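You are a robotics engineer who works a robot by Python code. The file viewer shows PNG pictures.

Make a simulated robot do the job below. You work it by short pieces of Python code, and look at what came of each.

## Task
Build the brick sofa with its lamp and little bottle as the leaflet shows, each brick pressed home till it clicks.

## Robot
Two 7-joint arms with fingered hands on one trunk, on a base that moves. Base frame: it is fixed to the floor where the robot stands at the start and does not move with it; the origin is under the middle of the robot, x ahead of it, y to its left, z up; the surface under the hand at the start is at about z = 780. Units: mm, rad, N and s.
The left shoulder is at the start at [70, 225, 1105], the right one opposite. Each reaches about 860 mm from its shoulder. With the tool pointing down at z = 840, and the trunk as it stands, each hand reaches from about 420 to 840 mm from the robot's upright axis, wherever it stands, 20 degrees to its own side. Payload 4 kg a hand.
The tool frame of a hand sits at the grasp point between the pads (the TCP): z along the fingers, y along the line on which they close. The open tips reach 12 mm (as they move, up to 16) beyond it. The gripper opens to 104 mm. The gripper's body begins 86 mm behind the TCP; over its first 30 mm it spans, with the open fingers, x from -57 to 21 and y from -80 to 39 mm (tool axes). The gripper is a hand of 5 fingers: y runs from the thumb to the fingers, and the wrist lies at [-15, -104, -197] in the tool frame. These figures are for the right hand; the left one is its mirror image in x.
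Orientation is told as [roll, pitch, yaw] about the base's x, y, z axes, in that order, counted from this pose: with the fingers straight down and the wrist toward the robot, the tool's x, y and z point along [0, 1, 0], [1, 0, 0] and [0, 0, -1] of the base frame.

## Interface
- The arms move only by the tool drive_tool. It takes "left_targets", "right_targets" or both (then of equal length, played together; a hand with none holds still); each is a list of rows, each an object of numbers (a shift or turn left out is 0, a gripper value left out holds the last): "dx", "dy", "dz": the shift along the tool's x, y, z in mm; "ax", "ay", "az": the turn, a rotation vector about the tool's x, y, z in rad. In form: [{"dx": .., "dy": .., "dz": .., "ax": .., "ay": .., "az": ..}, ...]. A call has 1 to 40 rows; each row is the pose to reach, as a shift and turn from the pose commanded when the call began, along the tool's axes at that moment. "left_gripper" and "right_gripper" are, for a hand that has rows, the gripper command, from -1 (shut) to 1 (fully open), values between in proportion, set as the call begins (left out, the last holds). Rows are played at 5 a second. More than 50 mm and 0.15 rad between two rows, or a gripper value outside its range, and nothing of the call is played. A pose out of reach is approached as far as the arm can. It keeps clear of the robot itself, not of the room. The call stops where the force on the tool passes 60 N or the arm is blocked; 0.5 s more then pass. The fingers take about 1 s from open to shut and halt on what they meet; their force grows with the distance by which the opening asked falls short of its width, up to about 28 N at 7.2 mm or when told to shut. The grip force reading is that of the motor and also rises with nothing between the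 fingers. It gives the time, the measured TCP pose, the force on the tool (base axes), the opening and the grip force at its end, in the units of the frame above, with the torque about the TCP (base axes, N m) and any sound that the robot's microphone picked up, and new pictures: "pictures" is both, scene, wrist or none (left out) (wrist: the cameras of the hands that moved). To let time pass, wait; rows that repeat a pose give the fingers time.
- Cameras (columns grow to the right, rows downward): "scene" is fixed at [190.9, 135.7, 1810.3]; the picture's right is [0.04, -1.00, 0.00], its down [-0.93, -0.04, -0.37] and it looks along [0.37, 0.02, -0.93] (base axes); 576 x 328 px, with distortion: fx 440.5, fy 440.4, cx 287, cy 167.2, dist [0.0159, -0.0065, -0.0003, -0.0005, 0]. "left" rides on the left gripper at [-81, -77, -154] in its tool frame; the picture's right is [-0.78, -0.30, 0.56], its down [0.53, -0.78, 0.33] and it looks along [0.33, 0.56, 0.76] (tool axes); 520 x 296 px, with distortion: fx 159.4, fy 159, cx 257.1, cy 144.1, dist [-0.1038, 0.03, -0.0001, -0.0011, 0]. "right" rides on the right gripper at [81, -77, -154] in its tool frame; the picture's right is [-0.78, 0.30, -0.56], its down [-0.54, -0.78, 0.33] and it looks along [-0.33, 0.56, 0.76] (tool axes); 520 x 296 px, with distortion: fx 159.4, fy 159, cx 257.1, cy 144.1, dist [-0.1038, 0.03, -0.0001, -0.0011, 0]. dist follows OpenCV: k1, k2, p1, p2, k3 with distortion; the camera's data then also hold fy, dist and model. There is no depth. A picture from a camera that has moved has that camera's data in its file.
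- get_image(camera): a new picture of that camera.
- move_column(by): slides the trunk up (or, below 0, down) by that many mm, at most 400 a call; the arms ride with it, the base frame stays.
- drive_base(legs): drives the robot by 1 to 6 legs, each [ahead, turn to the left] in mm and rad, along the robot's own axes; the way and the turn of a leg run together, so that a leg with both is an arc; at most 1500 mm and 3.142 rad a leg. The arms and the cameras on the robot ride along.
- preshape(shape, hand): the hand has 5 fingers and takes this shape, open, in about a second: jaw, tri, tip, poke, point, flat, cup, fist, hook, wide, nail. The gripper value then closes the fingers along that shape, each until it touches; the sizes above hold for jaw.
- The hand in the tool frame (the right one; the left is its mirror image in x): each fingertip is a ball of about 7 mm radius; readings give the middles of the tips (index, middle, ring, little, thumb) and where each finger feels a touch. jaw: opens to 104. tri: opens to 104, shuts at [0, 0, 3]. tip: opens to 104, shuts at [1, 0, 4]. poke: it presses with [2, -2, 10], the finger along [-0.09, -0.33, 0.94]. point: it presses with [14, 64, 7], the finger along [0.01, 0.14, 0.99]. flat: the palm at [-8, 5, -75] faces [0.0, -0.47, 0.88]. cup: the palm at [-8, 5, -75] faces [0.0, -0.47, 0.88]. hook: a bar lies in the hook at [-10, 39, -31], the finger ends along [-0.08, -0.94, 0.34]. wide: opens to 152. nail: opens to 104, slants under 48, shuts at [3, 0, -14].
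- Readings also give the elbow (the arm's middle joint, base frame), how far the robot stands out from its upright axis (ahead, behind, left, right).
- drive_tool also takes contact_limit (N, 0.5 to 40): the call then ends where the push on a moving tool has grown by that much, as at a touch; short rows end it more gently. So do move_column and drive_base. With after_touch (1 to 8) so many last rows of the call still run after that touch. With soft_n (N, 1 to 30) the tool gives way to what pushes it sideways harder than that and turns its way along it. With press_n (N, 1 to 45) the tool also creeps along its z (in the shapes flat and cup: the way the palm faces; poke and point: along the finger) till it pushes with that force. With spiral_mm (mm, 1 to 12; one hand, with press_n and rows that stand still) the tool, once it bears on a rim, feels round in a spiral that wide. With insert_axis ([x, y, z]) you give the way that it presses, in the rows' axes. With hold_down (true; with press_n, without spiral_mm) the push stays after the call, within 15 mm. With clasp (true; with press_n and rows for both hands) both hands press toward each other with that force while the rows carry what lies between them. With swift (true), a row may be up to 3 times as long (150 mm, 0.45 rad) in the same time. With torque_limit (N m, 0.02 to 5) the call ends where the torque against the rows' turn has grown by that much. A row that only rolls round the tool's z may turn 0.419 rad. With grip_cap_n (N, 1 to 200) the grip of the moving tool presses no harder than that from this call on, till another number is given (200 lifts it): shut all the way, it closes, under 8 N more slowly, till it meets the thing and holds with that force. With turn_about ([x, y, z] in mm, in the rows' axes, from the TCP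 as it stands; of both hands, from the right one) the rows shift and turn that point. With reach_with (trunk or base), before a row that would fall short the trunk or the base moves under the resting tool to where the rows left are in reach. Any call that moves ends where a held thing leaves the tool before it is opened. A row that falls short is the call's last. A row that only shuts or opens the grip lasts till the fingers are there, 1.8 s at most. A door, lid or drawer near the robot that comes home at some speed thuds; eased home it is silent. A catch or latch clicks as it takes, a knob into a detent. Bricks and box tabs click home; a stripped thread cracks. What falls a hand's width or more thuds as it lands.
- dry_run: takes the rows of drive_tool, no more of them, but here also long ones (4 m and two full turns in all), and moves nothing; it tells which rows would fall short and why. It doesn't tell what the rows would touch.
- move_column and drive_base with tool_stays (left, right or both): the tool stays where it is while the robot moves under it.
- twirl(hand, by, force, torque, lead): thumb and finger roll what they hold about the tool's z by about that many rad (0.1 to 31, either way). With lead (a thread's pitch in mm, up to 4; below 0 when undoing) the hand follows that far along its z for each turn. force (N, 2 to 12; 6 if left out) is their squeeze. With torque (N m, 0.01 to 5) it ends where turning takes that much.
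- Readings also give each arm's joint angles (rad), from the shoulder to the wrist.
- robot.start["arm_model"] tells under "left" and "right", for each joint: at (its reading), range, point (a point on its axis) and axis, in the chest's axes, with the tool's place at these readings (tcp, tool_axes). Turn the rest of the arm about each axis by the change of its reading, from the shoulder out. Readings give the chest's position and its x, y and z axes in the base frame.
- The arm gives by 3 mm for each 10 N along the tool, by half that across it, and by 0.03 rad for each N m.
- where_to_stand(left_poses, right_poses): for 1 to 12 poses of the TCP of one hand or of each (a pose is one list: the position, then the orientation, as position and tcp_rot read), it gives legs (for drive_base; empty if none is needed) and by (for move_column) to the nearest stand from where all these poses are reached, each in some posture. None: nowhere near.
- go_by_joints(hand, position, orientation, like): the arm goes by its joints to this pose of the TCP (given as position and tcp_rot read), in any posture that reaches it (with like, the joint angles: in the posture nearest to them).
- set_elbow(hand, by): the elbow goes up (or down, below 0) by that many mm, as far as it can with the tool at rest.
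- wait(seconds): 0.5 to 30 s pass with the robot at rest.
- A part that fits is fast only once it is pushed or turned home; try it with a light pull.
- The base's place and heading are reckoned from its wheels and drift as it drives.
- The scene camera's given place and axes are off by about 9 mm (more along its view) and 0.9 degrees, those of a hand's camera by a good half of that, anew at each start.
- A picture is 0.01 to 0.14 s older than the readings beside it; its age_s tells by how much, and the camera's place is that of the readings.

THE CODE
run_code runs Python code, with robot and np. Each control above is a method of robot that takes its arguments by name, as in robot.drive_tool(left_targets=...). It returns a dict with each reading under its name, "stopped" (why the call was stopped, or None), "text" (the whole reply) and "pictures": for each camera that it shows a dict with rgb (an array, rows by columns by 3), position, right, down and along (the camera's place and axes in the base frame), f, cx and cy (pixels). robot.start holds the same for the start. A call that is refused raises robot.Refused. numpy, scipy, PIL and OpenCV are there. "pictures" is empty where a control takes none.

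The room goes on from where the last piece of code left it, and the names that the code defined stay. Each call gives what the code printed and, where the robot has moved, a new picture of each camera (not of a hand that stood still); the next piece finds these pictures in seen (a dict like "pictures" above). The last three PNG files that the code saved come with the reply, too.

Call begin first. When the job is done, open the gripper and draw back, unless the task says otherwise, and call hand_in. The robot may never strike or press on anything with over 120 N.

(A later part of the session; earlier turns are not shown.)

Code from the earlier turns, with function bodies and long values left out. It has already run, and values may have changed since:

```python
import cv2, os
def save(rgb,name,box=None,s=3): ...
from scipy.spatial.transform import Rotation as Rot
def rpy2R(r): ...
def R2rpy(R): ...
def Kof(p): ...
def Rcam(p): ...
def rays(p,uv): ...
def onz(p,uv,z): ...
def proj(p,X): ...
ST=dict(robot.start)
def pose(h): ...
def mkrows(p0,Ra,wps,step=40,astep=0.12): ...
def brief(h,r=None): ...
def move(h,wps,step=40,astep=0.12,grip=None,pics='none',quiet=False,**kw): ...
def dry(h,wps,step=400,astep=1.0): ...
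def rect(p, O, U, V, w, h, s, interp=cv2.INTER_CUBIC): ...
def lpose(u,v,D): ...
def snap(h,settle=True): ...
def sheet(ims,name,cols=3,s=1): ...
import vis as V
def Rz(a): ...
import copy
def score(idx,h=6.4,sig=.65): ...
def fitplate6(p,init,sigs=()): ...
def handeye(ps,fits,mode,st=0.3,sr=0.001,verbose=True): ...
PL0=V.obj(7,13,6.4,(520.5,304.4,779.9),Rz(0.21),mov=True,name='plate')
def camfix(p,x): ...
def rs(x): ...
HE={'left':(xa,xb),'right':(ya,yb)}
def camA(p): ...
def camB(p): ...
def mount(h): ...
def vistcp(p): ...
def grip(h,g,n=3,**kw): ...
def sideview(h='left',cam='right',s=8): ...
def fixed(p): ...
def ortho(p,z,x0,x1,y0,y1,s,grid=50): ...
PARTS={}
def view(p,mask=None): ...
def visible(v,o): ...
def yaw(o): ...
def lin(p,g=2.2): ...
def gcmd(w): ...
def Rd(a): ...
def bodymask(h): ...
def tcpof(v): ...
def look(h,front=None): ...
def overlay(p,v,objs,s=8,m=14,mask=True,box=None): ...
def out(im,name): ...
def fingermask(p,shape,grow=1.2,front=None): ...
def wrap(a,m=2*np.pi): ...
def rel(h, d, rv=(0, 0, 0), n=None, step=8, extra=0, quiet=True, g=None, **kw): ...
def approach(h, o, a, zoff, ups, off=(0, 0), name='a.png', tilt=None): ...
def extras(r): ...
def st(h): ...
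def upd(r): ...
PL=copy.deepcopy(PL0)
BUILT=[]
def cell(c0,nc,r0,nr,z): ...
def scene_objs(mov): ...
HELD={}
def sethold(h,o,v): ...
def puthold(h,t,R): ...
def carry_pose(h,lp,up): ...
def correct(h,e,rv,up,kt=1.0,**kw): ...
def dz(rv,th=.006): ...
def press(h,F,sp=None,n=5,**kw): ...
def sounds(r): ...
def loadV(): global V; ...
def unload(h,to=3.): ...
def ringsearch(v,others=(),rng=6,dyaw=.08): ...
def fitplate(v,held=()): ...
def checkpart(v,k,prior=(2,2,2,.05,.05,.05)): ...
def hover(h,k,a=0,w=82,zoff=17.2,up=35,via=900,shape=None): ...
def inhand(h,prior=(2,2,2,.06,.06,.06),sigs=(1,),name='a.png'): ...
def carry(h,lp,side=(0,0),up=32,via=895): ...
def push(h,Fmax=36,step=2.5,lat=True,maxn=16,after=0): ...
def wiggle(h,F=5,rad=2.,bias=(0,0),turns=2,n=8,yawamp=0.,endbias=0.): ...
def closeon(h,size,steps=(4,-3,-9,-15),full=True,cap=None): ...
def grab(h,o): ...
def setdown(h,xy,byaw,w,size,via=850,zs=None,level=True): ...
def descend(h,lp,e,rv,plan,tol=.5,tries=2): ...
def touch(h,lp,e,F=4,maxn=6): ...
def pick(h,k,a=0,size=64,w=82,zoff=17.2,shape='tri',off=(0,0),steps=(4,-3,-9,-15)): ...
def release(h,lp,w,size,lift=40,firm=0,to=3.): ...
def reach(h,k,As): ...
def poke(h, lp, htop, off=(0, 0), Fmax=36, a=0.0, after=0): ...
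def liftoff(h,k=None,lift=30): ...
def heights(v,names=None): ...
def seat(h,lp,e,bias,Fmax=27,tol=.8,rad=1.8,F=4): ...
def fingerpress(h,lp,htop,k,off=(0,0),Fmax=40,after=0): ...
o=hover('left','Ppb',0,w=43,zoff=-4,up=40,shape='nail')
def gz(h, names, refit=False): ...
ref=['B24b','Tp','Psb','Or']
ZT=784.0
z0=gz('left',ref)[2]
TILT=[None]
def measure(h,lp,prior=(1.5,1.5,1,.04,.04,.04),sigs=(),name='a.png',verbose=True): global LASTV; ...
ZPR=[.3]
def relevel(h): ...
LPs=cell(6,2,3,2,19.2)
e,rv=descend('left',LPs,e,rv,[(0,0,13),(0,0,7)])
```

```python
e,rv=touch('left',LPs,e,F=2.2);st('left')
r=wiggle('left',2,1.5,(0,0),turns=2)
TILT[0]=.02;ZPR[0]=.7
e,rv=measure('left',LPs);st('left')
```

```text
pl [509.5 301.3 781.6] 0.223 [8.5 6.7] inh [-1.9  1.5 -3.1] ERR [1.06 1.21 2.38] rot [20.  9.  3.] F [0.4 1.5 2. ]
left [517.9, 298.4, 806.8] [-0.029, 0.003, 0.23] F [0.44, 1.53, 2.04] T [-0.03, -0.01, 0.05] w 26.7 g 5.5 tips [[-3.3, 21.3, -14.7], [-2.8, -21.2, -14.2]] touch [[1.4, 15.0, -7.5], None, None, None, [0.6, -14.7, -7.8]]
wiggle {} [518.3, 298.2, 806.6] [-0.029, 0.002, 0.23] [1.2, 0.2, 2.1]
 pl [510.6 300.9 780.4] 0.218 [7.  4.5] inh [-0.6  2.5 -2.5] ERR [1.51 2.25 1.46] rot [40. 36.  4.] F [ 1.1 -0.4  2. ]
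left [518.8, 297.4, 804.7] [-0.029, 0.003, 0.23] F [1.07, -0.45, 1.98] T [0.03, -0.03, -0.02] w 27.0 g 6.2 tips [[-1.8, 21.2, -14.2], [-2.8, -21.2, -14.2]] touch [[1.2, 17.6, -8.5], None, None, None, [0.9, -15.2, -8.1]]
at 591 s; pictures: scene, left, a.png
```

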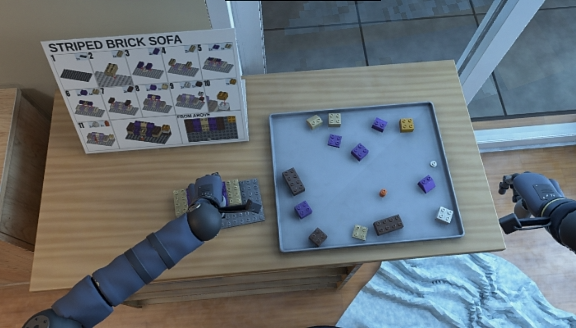

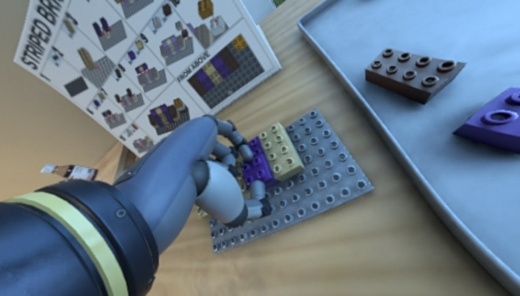

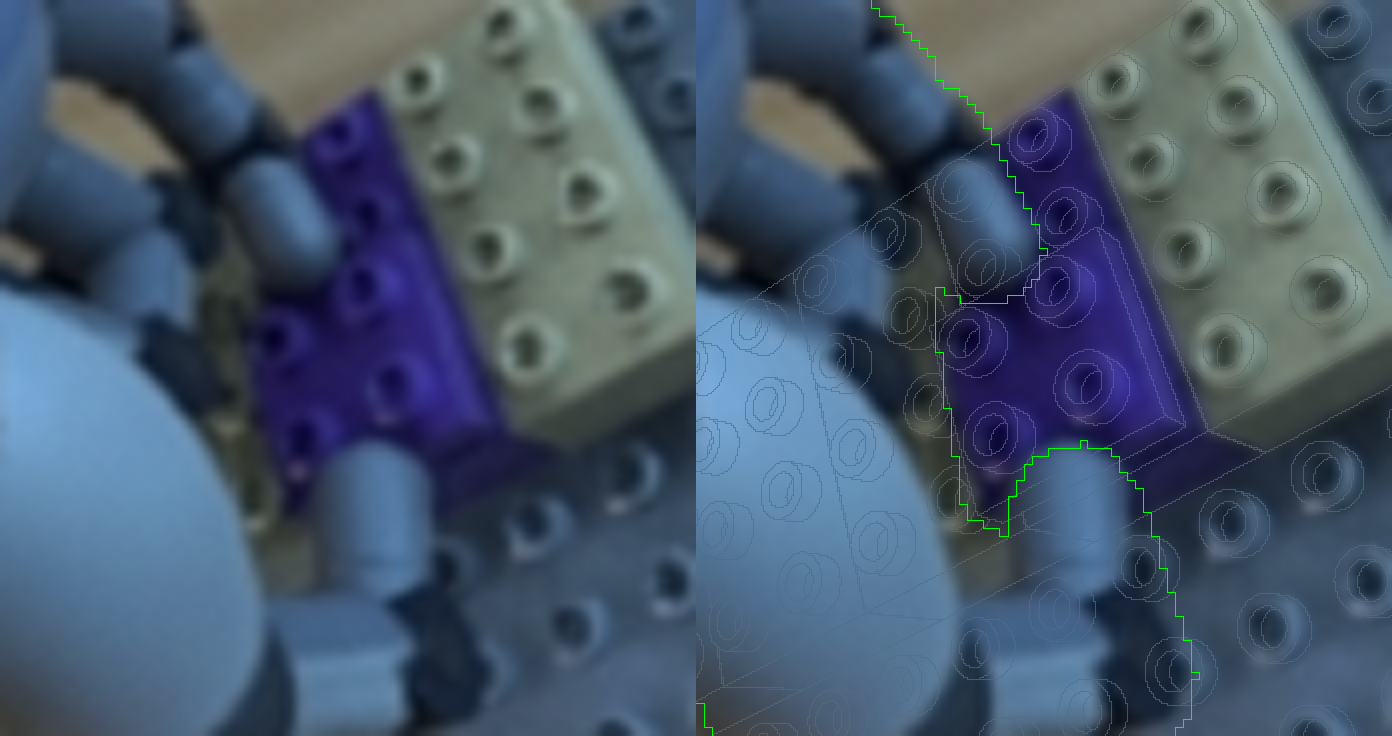

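```python
def letgo(h,lp,size,w,lift=30,to=.8,steps=(-5,-2,2)):
    unload(h,to)
    for s in steps:
        r=grip(h,gcmd(size+s),3)
        if sounds(r): print(sounds(r))
    grip(h,gcmd(w),3);st(h)
    r=rel(h,(0,0,lift),step=5,contact_limit=4)
    o=HELD.pop(h)[0];PARTS.pop(o['name'],None);return o
def inspect(h,o,lp,offs=((0,0,25),(70,90,45),(-30,100,35)),z0=3.9,prior=(2,2,1.5,.04,.04,.06),name='a.png'):
    # several views of a loose part on the build, each registered to the baseplate
    vs=[];ps=[];ref=None
    for d in offs:
        move(h,[(PL['t']+PL['R']@(lp+[d[0],d[1],o['h']+12+d[2]]),Rd(yaw(PL)))],step=20,quiet=True)
        v,p=look(h);q=copy.deepcopy(o);q['t']=PL['t']+PL['R']@(lp+[0,0,z0]);q['R']=PL['R'].copy();fitplate(v,[q])
        if ref is None: ref=(PL['t'].copy(),PL['R'].copy())
        M=ref[1]@PL['R'].T;vs.append((v[0],M@v[1],M@(v[2]-PL['t'])+ref[0],v[3]));ps.append(p)
    PL['t'],PL['R']=ref;o['t']=PL['t']+PL['R']@(lp+[0,0,z0]);o['R']=PL['R'].copy();o['mov']=True
    objs=scene_objs(False)+[o];prior=list(prior)
    if o['nx']==1: prior[5]=0
    f=V.fit(vs,objs,prior,iters=12,sigs=(1,),ss=3,sig=.85,margin=2)
    e=PL['R'].T@(o['t']-PL['t'])-lp;rv=Rot.from_matrix(PL['R'].T@o['R']).as_rotvec()
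    print(' inspect',o['name'],'ERR',e,'rot',(rv*1000).round(0),np.array(f['rms']),'sd',f['sd'][:3])
    ims=[overlay(p,v,objs,s=7,mask=False,box=V.roi(p,v[1],v[2],[o],12)) for p,v in zip(ps,vs)]
    out(np.vstack([cv2.resize(i,(900,int(900*i.shape[0]/i.shape[1]))) for i in ims]),name)
    return e,rv
o=letgo('left',LPs,32,42)
e,rv=inspect('left',o,LPs)
```

```text
unloaded [518.4, 297.5, 805.2] [-0.7, -0.6, -0.6] [0.01, 0.0, -0.02]
left [518.7, 296.4, 807.7] [-0.029, 0.003, 0.23] F [-0.1, -0.26, 0.09] T [0.04, 0.0, 0.04] w 40.9 g 0.1 tips [[-1.3, 28.2, -13.3], [-1.2, -29.1, -14.7]] touch None
 inspect Ppb ERR [0.2  0.11 4.28] rot [16. 50.  5.] [5.2 8.6 7.2] sd [0.04 0.04 0.14]
at 602 s; pictures: scene, left, a.png
```

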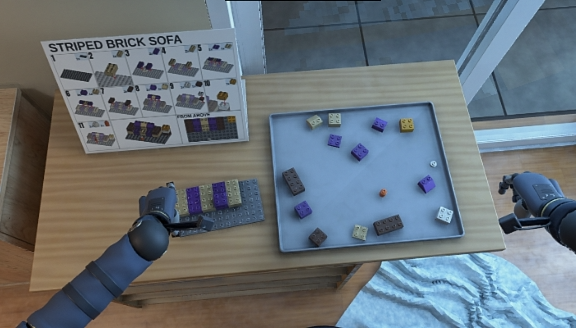

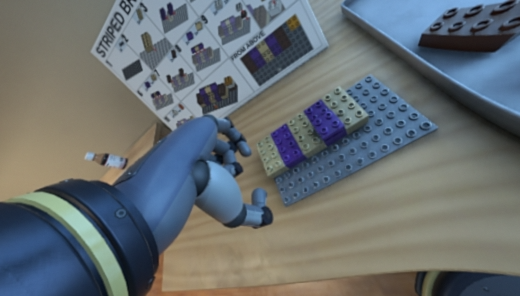

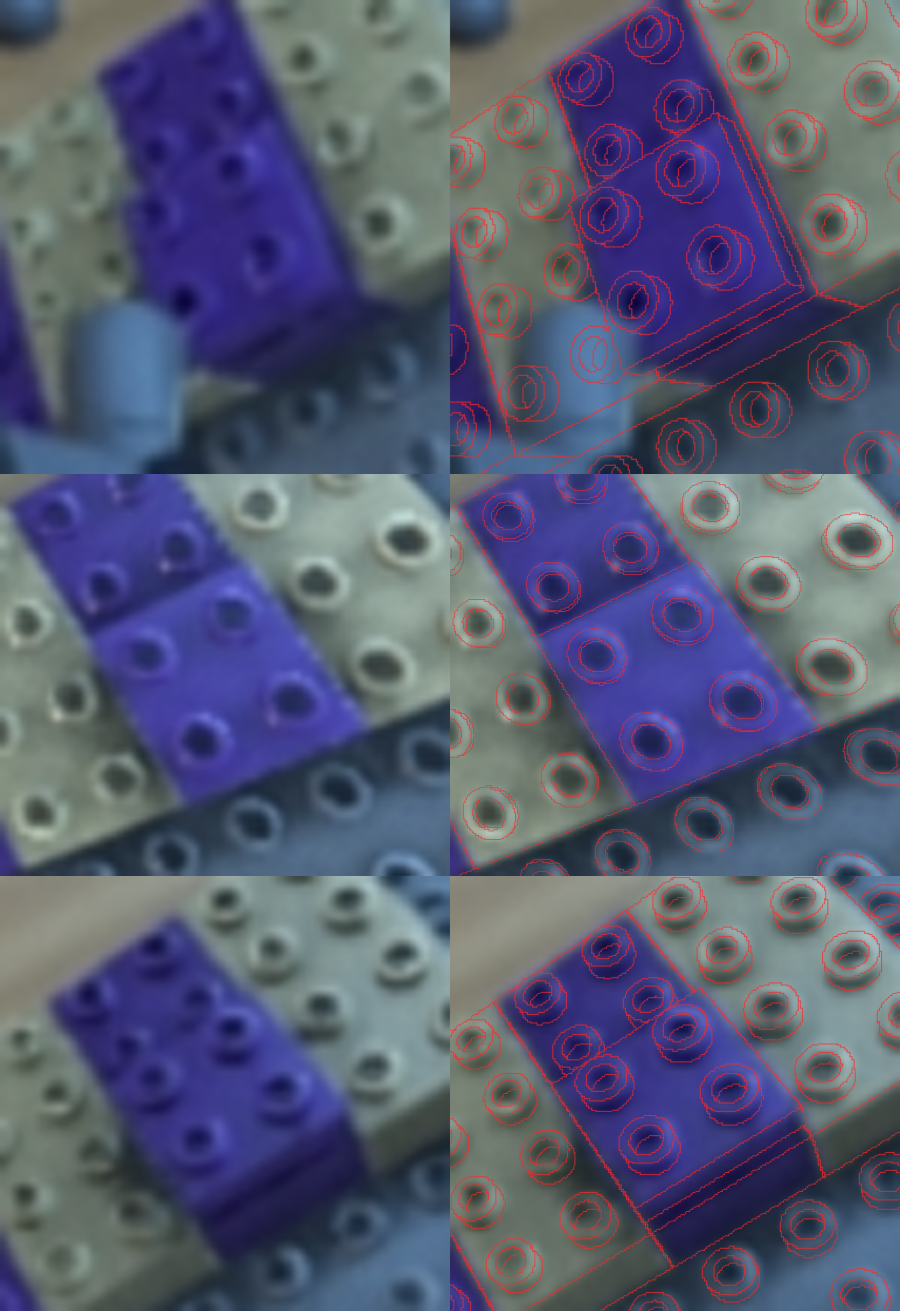

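```python
BUILT.append((o,LPs))
def fingerpress(h,lp,htop,k,off=(0,0),Fmax=40,after=0):
    p0,R0_=pose(h)
    if ST[h+'_shape']!='poke':
        if p0[2]<PL['t'][2]+lp[2]+htop+30: rel(h,(0,0,PL['t'][2]+lp[2]+htop+32-p0[2]))
        upd(robot.preshape(shape='poke',hand=h))
    r=move(h,[(PL['t']+PL['R']@(lp+np.r_[off,htop+10+24]),Rd(yaw(PL)))],step=15,quiet=True)
    hd=poke(h,lp,htop,off=off,Fmax=Fmax,after=after);st(h);liftoff(h,k);return hd
hd=fingerpress('left',LPs,6.4,'Ppb',off=(-1.5,1),Fmax=30)
```

```text
tip off [0.14 0.51 1.11]
left p=[518.5 297.3 826.5] rot=[0.006, 0.0, 0.216] F=[0.9, 0.4, -0.1] w=0.0 g=0.1 stop=stopped in row 7 (left hand): the force on the tool changed by as much as was asked; the commanded pose now lies on the row's line, as far along as the tool got
left [518.5, 297.3, 826.5] [0.006, 0.0, 0.216] F None T [0.0, -0.01, 0.0] w 0.0 g 0.1 tips [[-2.0, -0.4, 2.9], [-6.5, -3.2, -40.9]] touch [[-1.0, -3.5, 6.9], None, None, None, None]
push z/F 826.2/3 824.5/8 824.6/11 823.7/13 822.6/15* heard: click F [-0.67, 1.54, 15.44] T [-0.05, -0.01, -0.03]
left [519.1, 299.1, 822.6] [0.004, -0.012, 0.217] F [-0.67, 1.54, 15.44] T [-0.05, -0.01, -0.03] w 0.0 g 0.1 tips [[-2.7, -2.0, 1.6], [-6.5, -3.2, -40.9]] touch [[-4.5, 0.5, 10.1], None, None, None, None]
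unloaded [516.3, 298.0, 821.0] [0.0, 0.8, 0.8] [-0.03, -0.02, -0.01]
 plate [506.69 299.28 780.64] 0.213
 check Ppb [-0.67 -0.87  1.8 ] [-9. 36. 22.] [5.6] sd [0.32 0.5  1.03]
at 618 s; pictures: scene, left, b.png
```

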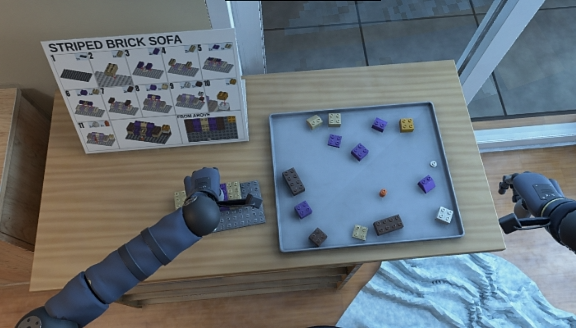

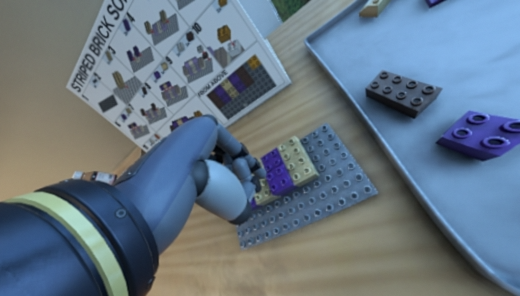

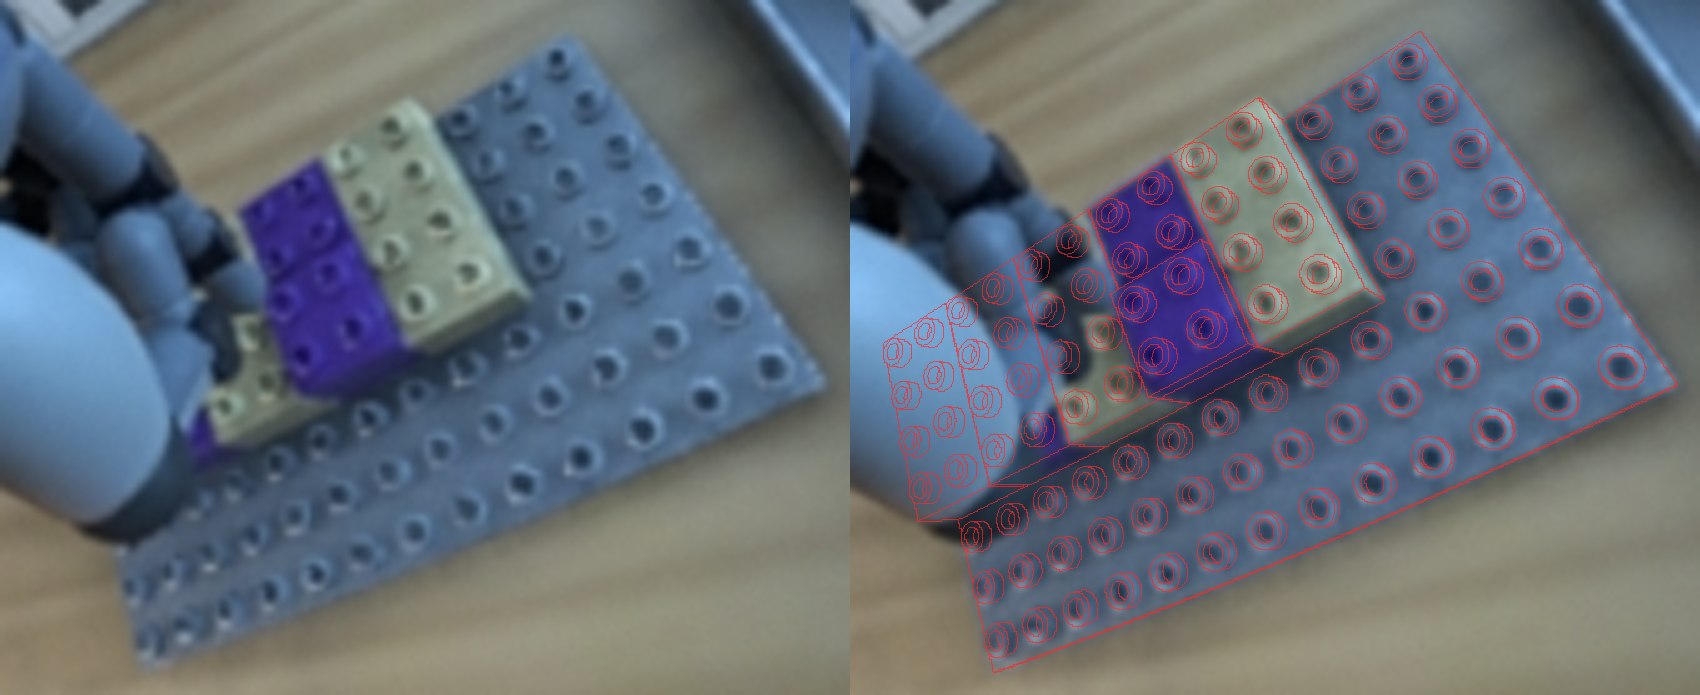

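```python
def drag(h,k,to,tyaw,F=1.5):
    o=PARTS[k];p0,R0_=pose(h)
    if p0[2]<870: move(h,[([p0[0],p0[1],885],R0_)],step=25,quiet=True)
    if ST[h+'_shape']!='poke': upd(robot.preshape(shape='poke',hand=h))
    move(h,[([o['t'][0],o['t'][1],885],Rd(tyaw))],step=35,astep=.1,quiet=True)
    move(h,[(o['t']+[0,0,o['h']+50],Rd(tyaw))],step=20,quiet=True)
    v,p=look(h);V.fit([v],[o],[4,4,0,0,0,.1],iters=8,sigs=(1.2,),ss=3,ground=0,sig=.85);t,R=tcpof(v);tip=np.array(ST[h+'_fingertips'][0])
    tg=o['t']+[0,0,o['h']+7];print(' part',o['t'],yaw(o))
    rel(h,tg+[0,0,8]-(t+R@tip),step=8,contact_limit=3);rel(h,(0,0,-11),step=1.5,contact_limit=1.5);st(h)
    d=np.r_[np.array(to)-o['t'][:2],0];r=rel(h,d,step=4,press_n=F);st(h)
    rel(h,(0,0,45),step=8);o['t']=o['t']+d
    v,p=look(h);f=V.fit([v],[o],[6,6,0,0,0,.4],iters=14,sigs=(3,2,1.5,1),ss=3,ground=0,sig=.85);print(' now',o['t'],yaw(o),f['rms'])
    out(overlay(p,v,[o],m=22,s=7),'a.png')
drag('left','Tp',(525,-25),-.26)
```

```text
part [454.32 -41.22 784.  ] -0.25799952446159263
left p=[455.9 -37.4 800.1] rot=[-0.008, -0.004, -0.258] F=[0.1, -0.4, -0.5] w=0.0 g=0.1 stop=stopped in row 6 (left hand): the force on the tool changed by as much as was asked; the commanded pose now lies on the row's line, as far along as the tool got
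left [455.9, -37.4, 800.1] [-0.008, -0.004, -0.258] F None T [0.02, -0.02, -0.01] w 0.0 g 0.1 tips [[-3.6, -1.6, 2.3], [-6.5, -3.2, -40.9]] touch None
left [524.8, -22.7, 801.8] [-0.01, -0.006, -0.258] F None T [-0.04, -0.01, 0.0] w 0.0 g 0.1 tips [[-2.2, 1.6, 3.2], [-6.5, -3.2, -40.9]] touch [[-2.0, 4.8, 10.4], None, None, None, None]
 now [527.56 -23.98 784.  ] -0.5491980211704228 [np.float64(10.6)]
at 633 s; pictures: scene, left, a.png
```

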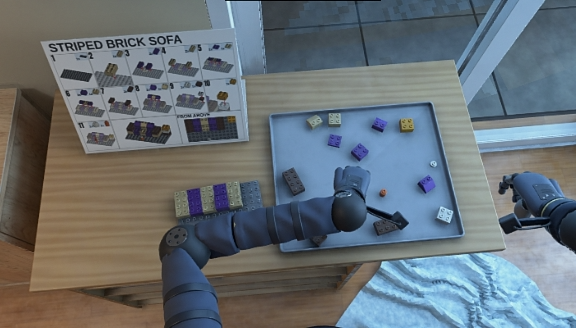

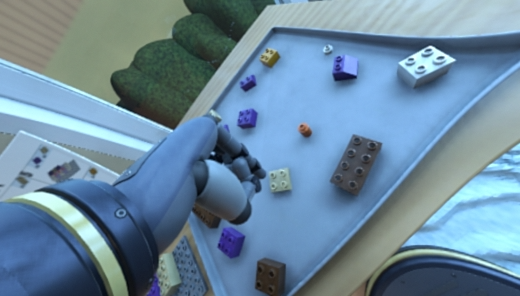

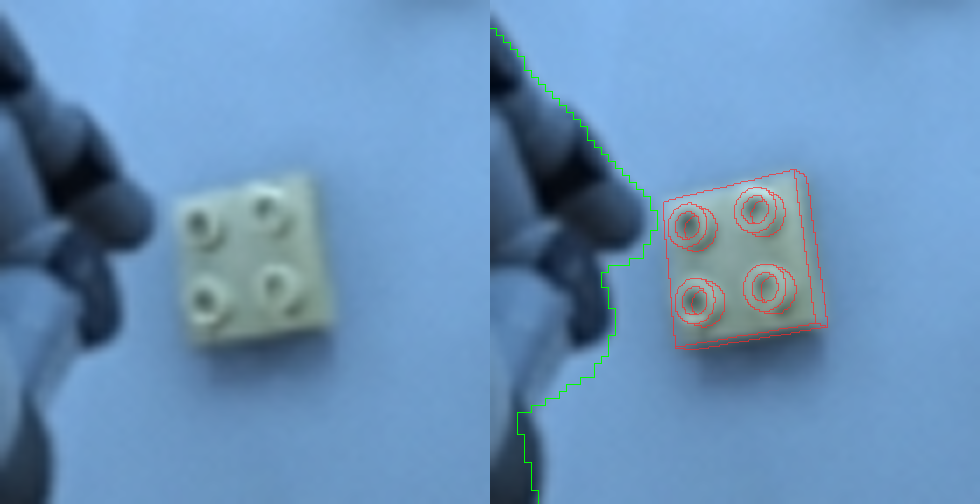

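```python
def nailpick(h,k,a,ref,size=32,rise=2.6,cap=6,off=(0,0),w=None):
    w=size+11 if w is None else w
    o=hover(h,k,a,w=w,zoff=-4,up=40,shape='nail')
    d=approach(h,o,a,-4,[12,1,None],off=off)
    for i in range(7):
        r=rel(h,np.r_[d[:2]*.6*(i==0),-1.3],n=1,extra=2)
        if ST[h+'_mean force'][2]>1.0: break
    st(h);gz(h,ref,True);z0=gz(h,ref)[2]
    if rise:
        r=rel(h,(0,0,rise+ST[h+'_mean force'][2]*.35),n=3,extra=1)
        for i in range(4):
            g=gz(h,ref);print(' over floor',round(g[2]-z0,2))
            if g[2]-z0>rise-.6: break
            r=rel(h,(0,0,min(1.5,rise+.2-(g[2]-z0))),n=1,extra=1)
    for s in (4,0,-4): grip(h,gcmd(size+s),4,grip_cap_n=cap)
    grip(h,-1,8,grip_cap_n=cap);upd(robot.wait(seconds=.7));st(h)
    grab(h,o);r=rel(h,(0,0,12),step=3);inhand(h,prior=(2,2,.7,.02,.02,.1 if o['nx']>1 else 0));st(h);return o
o=nailpick('left','Tp',0,['B24b','P22b','P22a','Or'])
TILT[0]=.008;ZPR[0]=.3;relevel('left')
LPs=cell(4,2,3,2,19.2)
e,rv=carry('left',LPs,(0,2),up=24,via=870)
e,rv=descend('left',LPs,e,rv,[(0,1.5,13),(0,.5,7.5)]);st('left')
```

```text
left p=[527.1 -26.3 820.8] rot=[-0.004, 0.001, -0.554] F=[-0.2, 0.2, -0.8] w=43.0 g=0.1 stop=None
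 part [528.46 -24.09 784.  ] -0.546 [11.3] move [  1.95   1.93 -28.98] [ 4.79 -1.76  8.2 ]
 part [527.42 -24.44 784.  ] -0.554 [10.1] move [-2.4  -1.35 -9.12] [-4.07  4.84 -7.22]
 part [527.9  -24.24 784.  ] -0.562 [11.2] move [-0.4   0.25 -1.23] [  4.25  -2.63 -17.  ]
left [527.8, -24.5, 778.2] [-0.007, 0.0, -0.545] F [-0.7, 0.24, 3.94] T [0.02, -0.03, 0.0] w 43.4 g 0.1 tips [[-1.3, 29.2, -14.0], [-1.1, -30.4, -14.7]] touch None
 over floor 3.64
left [527.8, -25.1, 780.0] [-0.006, 0.0, -0.548] F [-0.33, 0.17, -0.04] T [-0.01, 0.01, -0.02] w 27.5 g 6.1 tips [[-3.2, 21.4, -13.9], [-1.5, -21.1, -14.8]] touch [[1.1, 16.2, -8.0], None, None, None, [1.8, -15.7, -8.6]]
 inhand [ 0.66  0.96 -3.13] world tilt [-561.   10.   13.] [13.7]
left [528.6, -24.0, 791.6] [-0.006, 0.0, -0.548] F [0.26, 0.41, 0.21] T [-0.01, -0.04, -0.03] w 27.5 g 6.0 tips [[-3.2, 21.4, -13.9], [-1.5, -21.1, -14.8]] touch [[2.2, 15.7, -7.7], None, None, None, [1.3, -16.4, -9.0]]
 pl [506.1 299.  780.4] 0.212 [ 8.3 11.9] inh [ 0.9  1.5 -3.1] ERR [ 2.05  0.81 22.41] rot [ 22.   1. -15.] F [-0.3 -0.3  0.1]
 pl [506.1 299.3 780.8] 0.214 [ 8.5 11.5] inh [ 1.1  1.7 -3. ] ERR [ 1.41  0.31 14.01] rot [15.  6.  0.] F [ 0.  -0.5  0.2]
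 pl [506.  299.  780.8] 0.214 [ 8.9 11.2] inh [ 1.1  1.5 -2.9] ERR [-0.28  1.39  6.73] rot [20. 14. -6.] F [-0.4  0.2  0.1]
 pl [505.9 298.5 780.7] 0.214 [8.  9.9] inh [ 1.3  1.6 -2.9] ERR [0.03 1.29 6.5 ] rot [22.  6. -5.] F [0.1 0.1 0. ]
left [507.9, 323.6, 810.4] [-0.042, -0.006, 0.234] F [0.06, 0.08, 0.05] T [0.0, 0.01, 0.0] w 27.4 g 5.7 tips [[-3.2, 21.4, -13.9], [-1.5, -21.1, -14.8]] touch [[2.3, 15.5, -8.7], None, None, None, [1.3, -16.3, -7.8]]
at 666 s; pictures: scene, left, a.png
```

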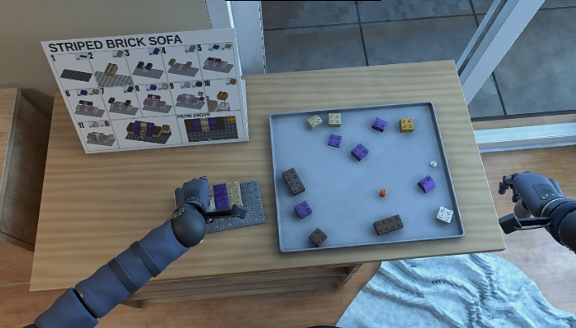

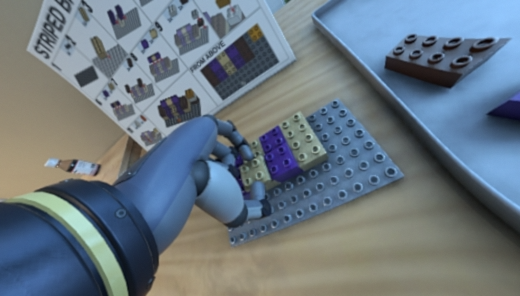

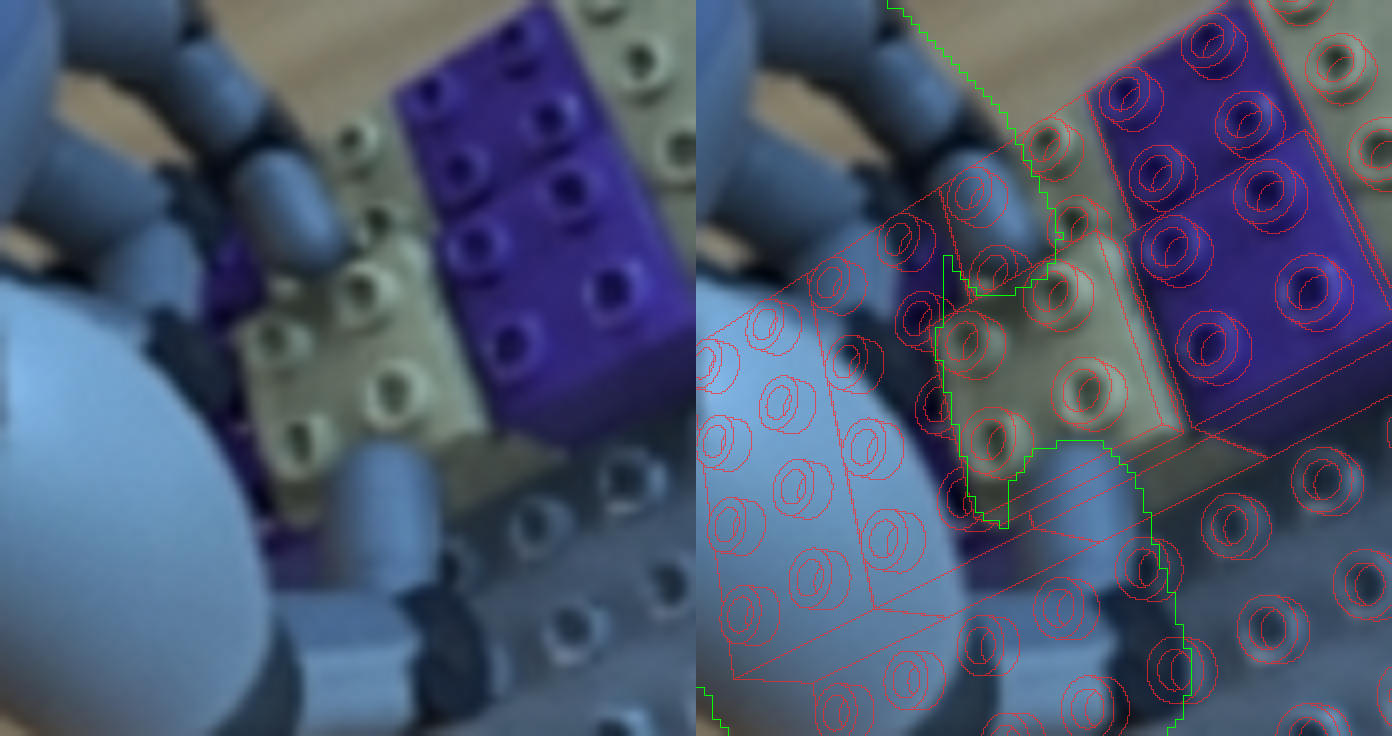

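```python
e,rv=touch('left',LPs,e,F=2.2);st('left')
r=wiggle('left',2,1.5,(0,-.7),turns=2,endbias=.3)
e,rv=measure('left',LPs);st('left')
o=letgo('left',LPs,32,42)
e,rv=inspect('left',o,LPs)
```

```text
pl [505.3 299.  781.7] 0.214 [10.1 12.3] inh [ 2.2  2.2 -2.9] ERR [0.93 1.04 3.43] rot [17. 11. 17.] F [0.2 0.4 2.1]
left [507.7, 322.2, 808.1] [-0.042, -0.006, 0.234] F [0.25, 0.41, 2.06] T [0.01, 0.01, -0.01] w 27.0 g 6.1 tips [[-2.5, 20.4, -14.1], [-1.5, -21.1, -14.8]] touch [[2.0, 15.0, -7.7], None, None, None, [1.6, -15.0, -8.1]]
wiggle {} [507.2, 321.7, 808.3] [-0.042, -0.004, 0.234] [-0.3, 0.3, 1.7]
 pl [505.4 299.1 781.6] 0.214 [ 8.5 10.5] inh [ 1.6  1.5 -2.9] ERR [-0.41  0.11  3.88] rot [ 8.  8. 41.] F [-0.4  0.2  1.3]
left [507.2, 321.8, 808.5] [-0.042, -0.006, 0.234] F [-0.37, 0.25, 1.33] T [0.0, 0.02, -0.07] w 26.7 g 6.0 tips [[-2.5, 20.4, -14.1], [-1.5, -21.1, -14.8]] touch [[2.5, 15.9, -7.8], None, None, None, [1.4, -16.1, -8.0]]
unloaded [507.2, 321.8, 808.5] [0.9, 0.5, 1.5] [0.0, 0.02, -0.07]
left [506.8, 321.7, 806.5] [-0.042, -0.006, 0.234] F [-0.14, -0.02, 0.11] T [0.02, 0.03, 0.03] w 41.7 g 0.1 tips [[-0.9, 28.1, -13.1], [-0.6, -27.9, -15.1]] touch None
 inspect Tp ERR [-1.47 -1.92  5.3 ] rot [-57.   8.  24.] [ 9.7 12.2 10.3] sd [0.03 0.03 0.12]
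at 683 s; pictures: scene, left, a.png
```

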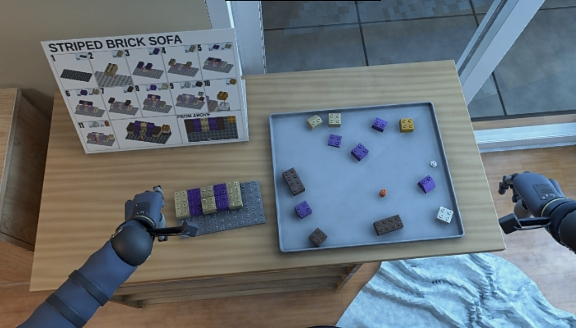

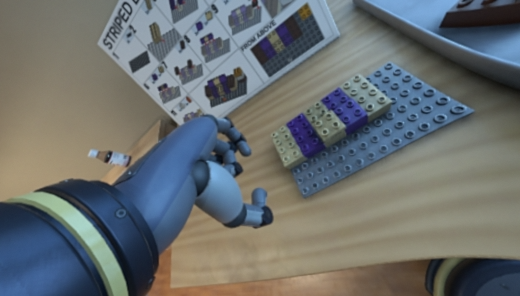

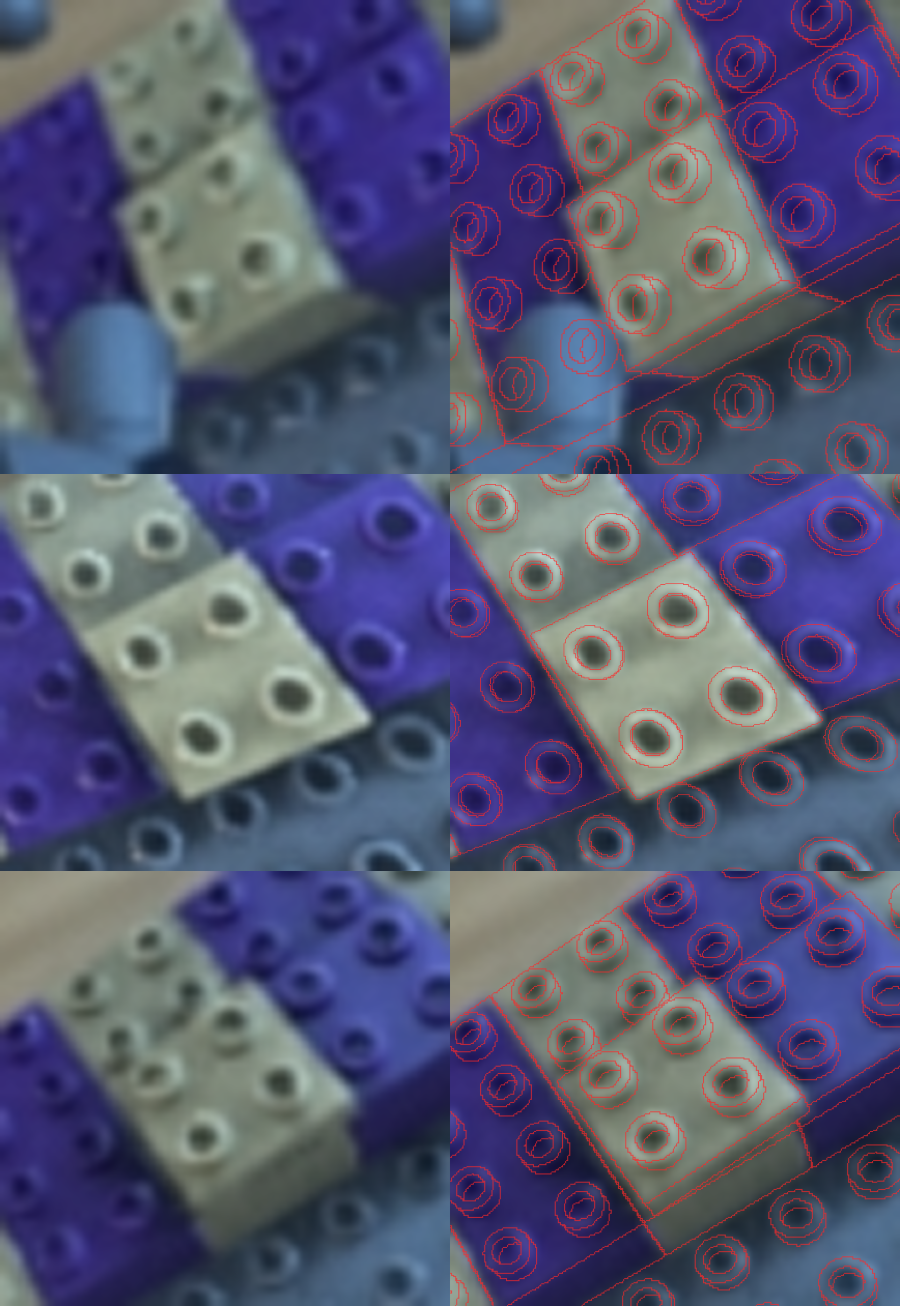

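```python
def tipon(h,lp,htop,off,F=1.5):
    p0,R0_=pose(h)
    if ST[h+'_shape']!='poke':
        if p0[2]<PL['t'][2]+lp[2]+htop+30: rel(h,(0,0,PL['t'][2]+lp[2]+htop+32-p0[2]))
        upd(robot.preshape(shape='poke',hand=h))
    move(h,[(PL['t']+PL['R']@(lp+np.r_[off,htop+10+24]),Rd(yaw(PL)))],step=15,quiet=True)
    for up,g in ((12,1),(6,.7)):
        v,p=look(h);fitplate(v,LOOSE);t,R=tcpof(v);tip=np.array(ST[h+'_fingertips'][0])
        d=PL['t']+PL['R']@(lp+np.r_[off,htop+7+up])-(t+R@tip);d[:2]*=g;rel(h,d,step=6,contact_limit=4)
    v,p=look(h);fitplate(v,LOOSE);t,R=tcpof(v);print(' tip at',PL['R'].T@(t+R@tip-PL['t'])-lp)
    for i in range(10):
        rel(h,(0,0,-1.3),n=1,extra=2)
        if ST[h+'_mean force'][2]>F*.6: break
    st(h)
LOOSE=[o]
tipon('left',LPs,6.4+5.3,e[:2]+[-1,0])
r=rel('left',PL['R']@[1.5,2.2,0],n=4,extra=1,press_n=2);st('left')
r=wiggle('left',2,1.6,(0.3,.3),turns=2,endbias=0)
rel('left',(0,0,30),step=4)
e,rv=inspect('left',o,LPs)
```

```text
tip at [-2.44 -1.65 25.76]
left [509.6, 323.6, 828.7] [-0.002, -0.001, 0.207] F [0.07, -0.08, 1.27] T [0.01, -0.03, 0.0] w 0.0 g 0.0 tips [[-2.2, -1.2, 3.5], [-6.6, -3.2, -41.2]] touch [[-5.3, 4.0, 9.5], None, None, None, None]
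left [509.3, 326.0, 828.2] [-0.002, -0.003, 0.207] F None T [-0.02, -0.03, -0.03] w 0.0 g 0.0 tips [[-1.9, 1.2, 2.7], [-6.6, -3.2, -41.2]] touch [[-5.3, 4.3, 11.0], None, None, None, None]
wiggle {} [510.7, 326.0, 827.7] [-0.002, -0.003, 0.206] [0.6, -1.1, 3.6]
 inspect Tp ERR [ 2.88 -1.06  5.35] rot [-54. -10. -98.] [10.5 11.1  9. ] sd [0.04 0.03 0.13]
at 707 s; pictures: scene, left, a.png
```

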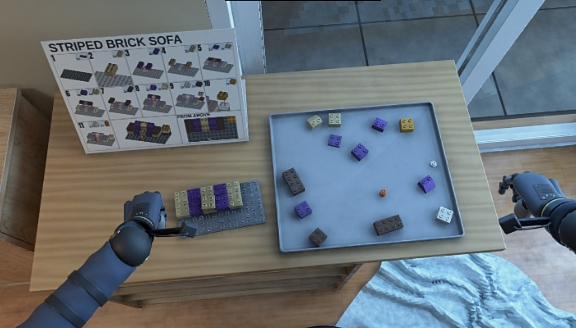

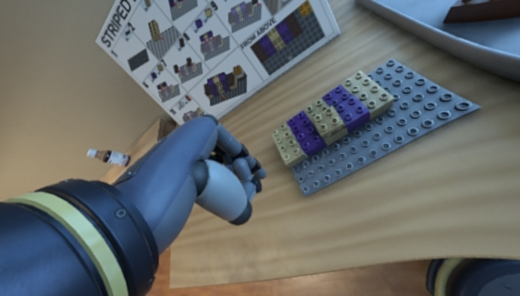

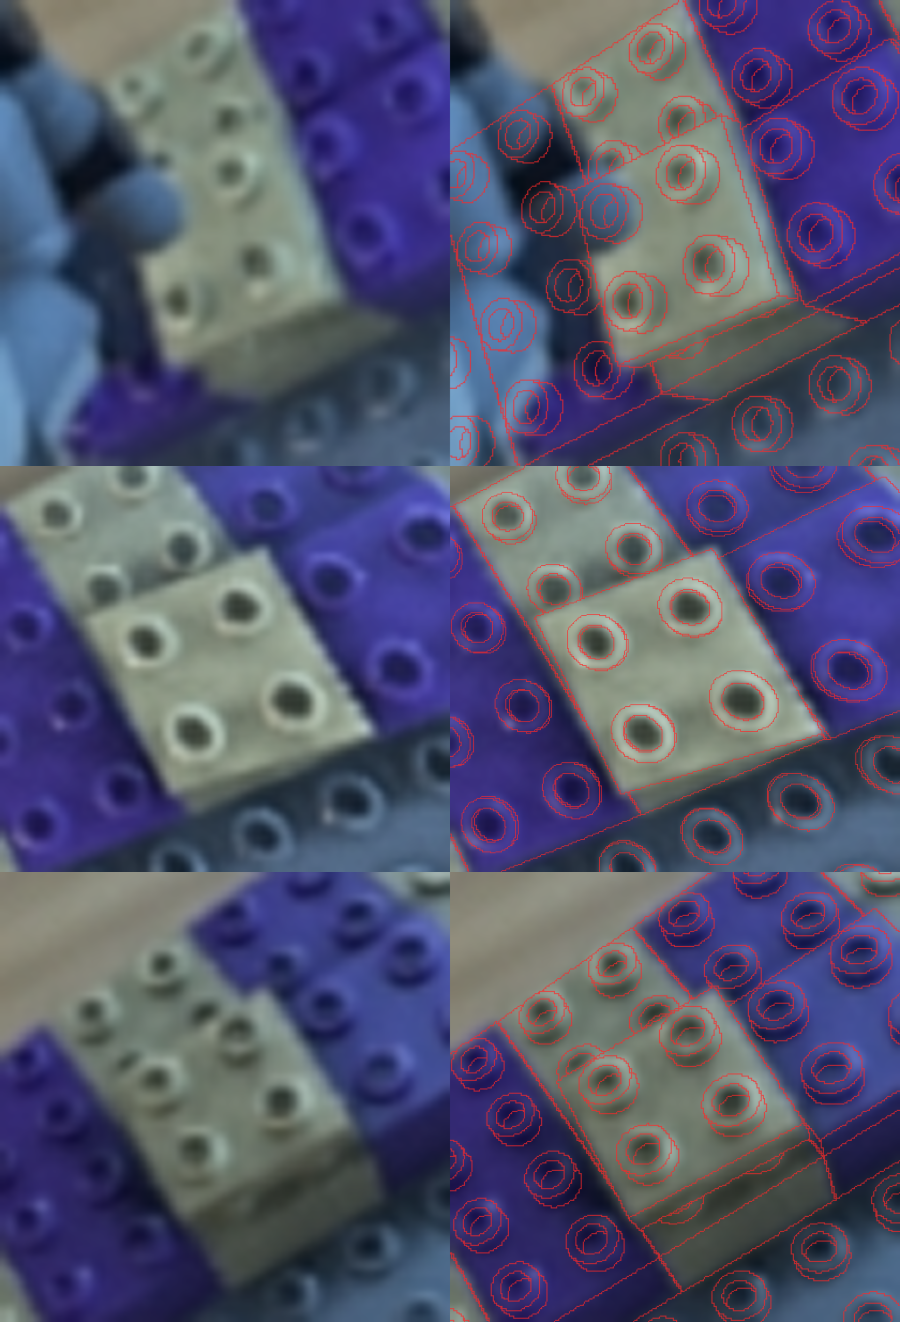

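```python
def regrip_nail(h,o,lp,e,rv,protr=2.2,size=32,cap=8):
    if ST[h+'_shape']!='nail': upd(robot.preshape(shape='nail',hand=h))
    grip(h,gcmd(size+11),4)
    zt=e[2]-6.8+protr
    Rt=lambda:Rd(yaw(PL)+rv[2])
    move(h,[(PL['t']+PL['R']@(lp+[e[0],e[1],zt+35]),Rt())],step=15,quiet=True)
    for up,g in ((14,1),(5,.8),(0,.6),(None,0)):
        v,p=look(h);o['t']=PL['t']+PL['R']@(lp+e);o['R']=PL['R']@Rot.from_rotvec(rv).as_matrix();fitplate(v,[o]);t,R=tcpof(v)
        d=PL['t']+PL['R']@(lp+[e[0]-.5,e[1]-.5,zt+(up or 0)])-t;print(' to go',PL['R'].T@d)
        if up is None: break
        d[:2]*=g;r=rel(h,d,dz(Rot.from_matrix(Rt()@R.T).as_rotvec()),step=4,contact_limit=2.5)
    for s in (4,0,-4): grip(h,gcmd(size+s),4,grip_cap_n=cap)
    grip(h,-1,8,grip_cap_n=cap);upd(robot.wait(seconds=.7));st(h)
    v,p=look(h);fitplate(v,[o]);o['t']=PL['t']+PL['R']@(lp+e);o['R']=PL['R']@Rot.from_rotvec(rv).as_matrix();sethold(h,o,v);print(HELD[h][1])
regrip_nail('left',o,LPs,e,rv)
TILT[0]=.008;ZPR[0]=.15
e,rv=measure('left',LPs)
```

```text
to go [ -2.42  -0.15 -21.18]
 to go [ 1.92  0.86 -9.42]
 to go [-0.22  0.09 -5.18]
 to go [ 0.69 -1.29  0.03]
left [512.1, 324.4, 807.8] [-0.004, 0.003, 0.117] F [0.07, 0.31, 0.87] T [0.01, 0.0, 0.05] w 26.4 g 7.8 tips [[-1.8, 21.0, -14.0], [-3.0, -21.8, -14.4]] touch [[1.2, 15.7, -8.1], None, None, None, [1.2, -16.2, -6.5]]
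[-0.71  1.24 -4.25]
 pl [506.9 299.  780.8] 0.213 [ 8.8 10.1] inh [-0.2  0.9 -4.2] ERR [ 2.62 -0.5   5.34] rot [ -51.   -6. -111.] F [-0.  -0.1  0.7]
at 725 s; pictures: scene, left, a.png
```

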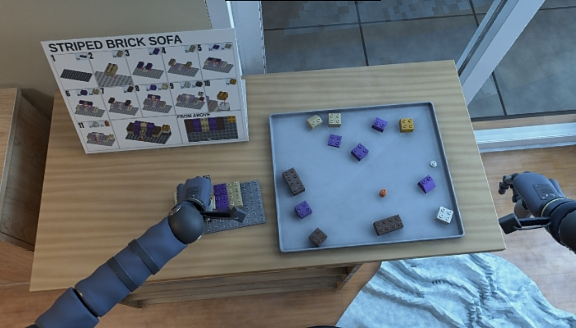

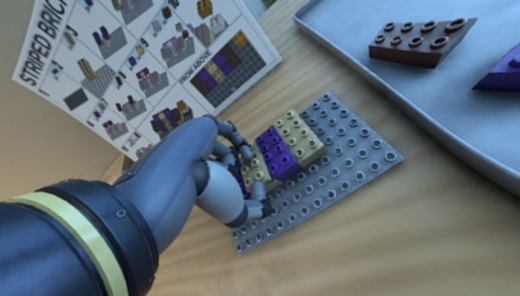

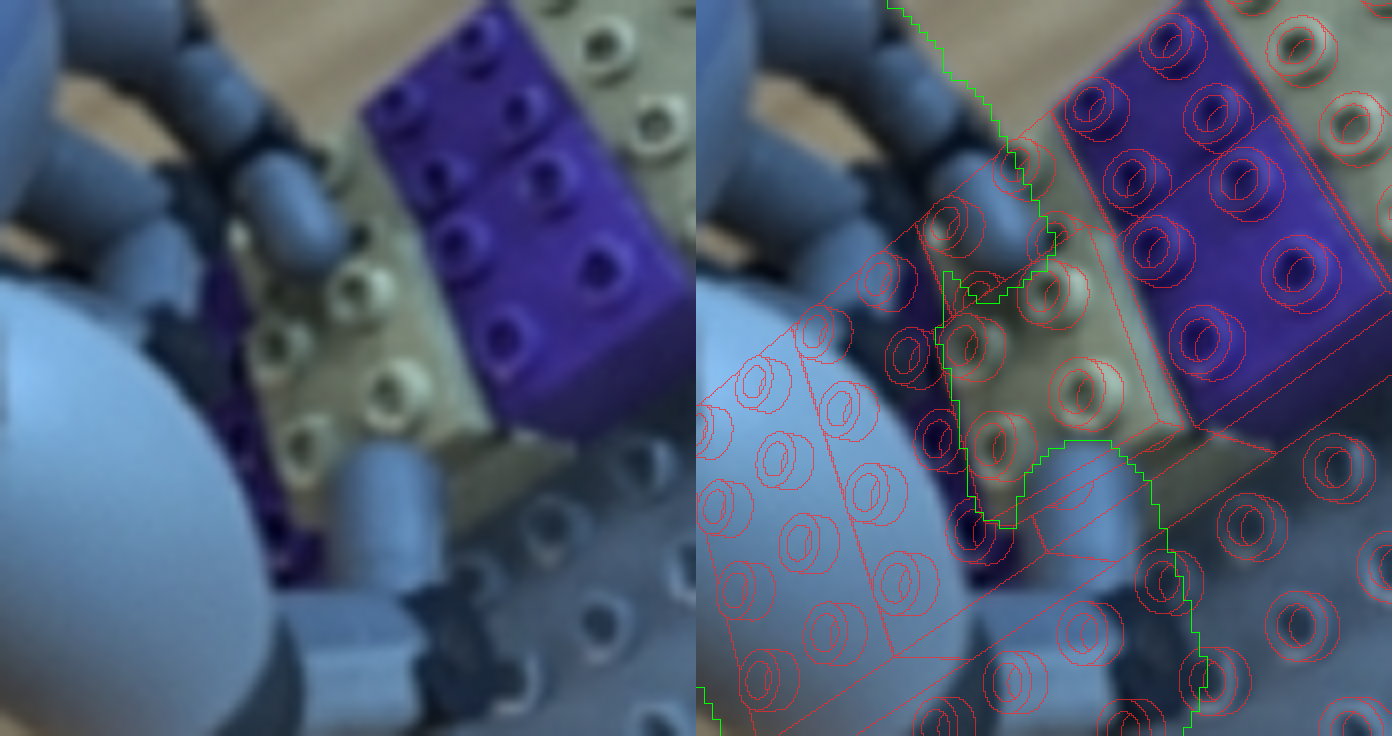

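```python
def anchor(h,lp,zrest=4.4):
    v,p=LASTV;o=HELD[h][0];top=o['t']+o['R'][:,2]*o['h'];ray=top-v[2]
    z=(PL['R'].T@(o['t']-PL['t'])-lp)[2];o['t']=o['t']+ray/ray[2]*(zrest-z)
    objs=scene_objs(False)+[o];o['mov']=True
    V.fit([v],objs,[1,1,0,0,0,.04 if o['nx']>1 else 0],iters=6,ss=3,sig=.85,margin=2);sethold(h,o,v)
    e=PL['R'].T@(o['t']-PL['t'])-lp;rv=Rot.from_matrix(PL['R'].T@o['R']).as_rotvec()
    if o['nx']==1: rv=np.cross([0,0,1],PL['R'].T@o['R'][:,2])
    print(' anchored by',round(zrest-z,2),'ERR',e,(rv*1000).round(0),'inh',HELD[h][1]);return e,rv
def down_to(h,F=1.2,maxn=10,step=1.2):
    for i in range(maxn):
        r=rel(h,(0,0,-step),n=1,extra=2)
        if sounds(r): print(sounds(r))
        if ST[h+'_mean force'][2]>F: break
BIAS=np.zeros(3)
rel('left',(0,0,5),step=2);e,rv=measure('left',LPs)
correct('left',e-[0,3,0],rv,8);e,rv=measure('left',LPs)
correct('left',(e-[0,2.8,0])*[.6,.6,1],dz(rv),6.5,kt=0);e,rv=measure('left',LPs)
down_to('left');e,rv=measure('left',LPs);e,rv=anchor('left',LPs);st('left')
```

```text
pl [506.2 298.4 779.9] 0.213 [ 8.6 10. ] inh [-0.2  0.6 -4.2] ERR [ 2.08 -1.59  9.68] rot [-44.  -1. -98.] F [-0.2  0.3 -0.1]
 pl [506.6 298.4 781.5] 0.213 [ 9.1 11.4] inh [-0.1  0.8 -4.1] ERR [1.23 4.03 6.88] rot [  2.   6. -11.] F [-0.1 -0.   0.3]
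 pl [506.2 297.8 781.2] 0.214 [ 9.1 11.3] inh [-0.2  0.6 -4.1] ERR [0.22 3.24 6.67] rot [  3.  11. -10.] F [-0.3 -0.1  0. ]
 pl [505.3 298.1 780.3] 0.214 [ 9.9 11.6] inh [-1.2 -0.2 -4.1] ERR [-0.14  2.66  4.35] rot [ 2. 19. 12.] F [-0.4 -0.4  2.6]
 anchored by 0.05 ERR [-0.18  2.62  4.4 ] [ 2. 19. 14.] inh [-1.27 -0.24 -4.16]
left [507.1, 327.4, 806.4] [0.041, 0.007, 0.217] F [-0.42, -0.44, 2.61] T [0.0, 0.02, 0.01] w 26.3 g 8.0 tips [[-1.8, 21.0, -14.0], [-3.0, -21.8, -14.4]] touch [[1.2, 16.4, -8.5], None, None, None, [0.9, -15.0, -7.5]]
at 732 s; pictures: scene, left, a.png
```

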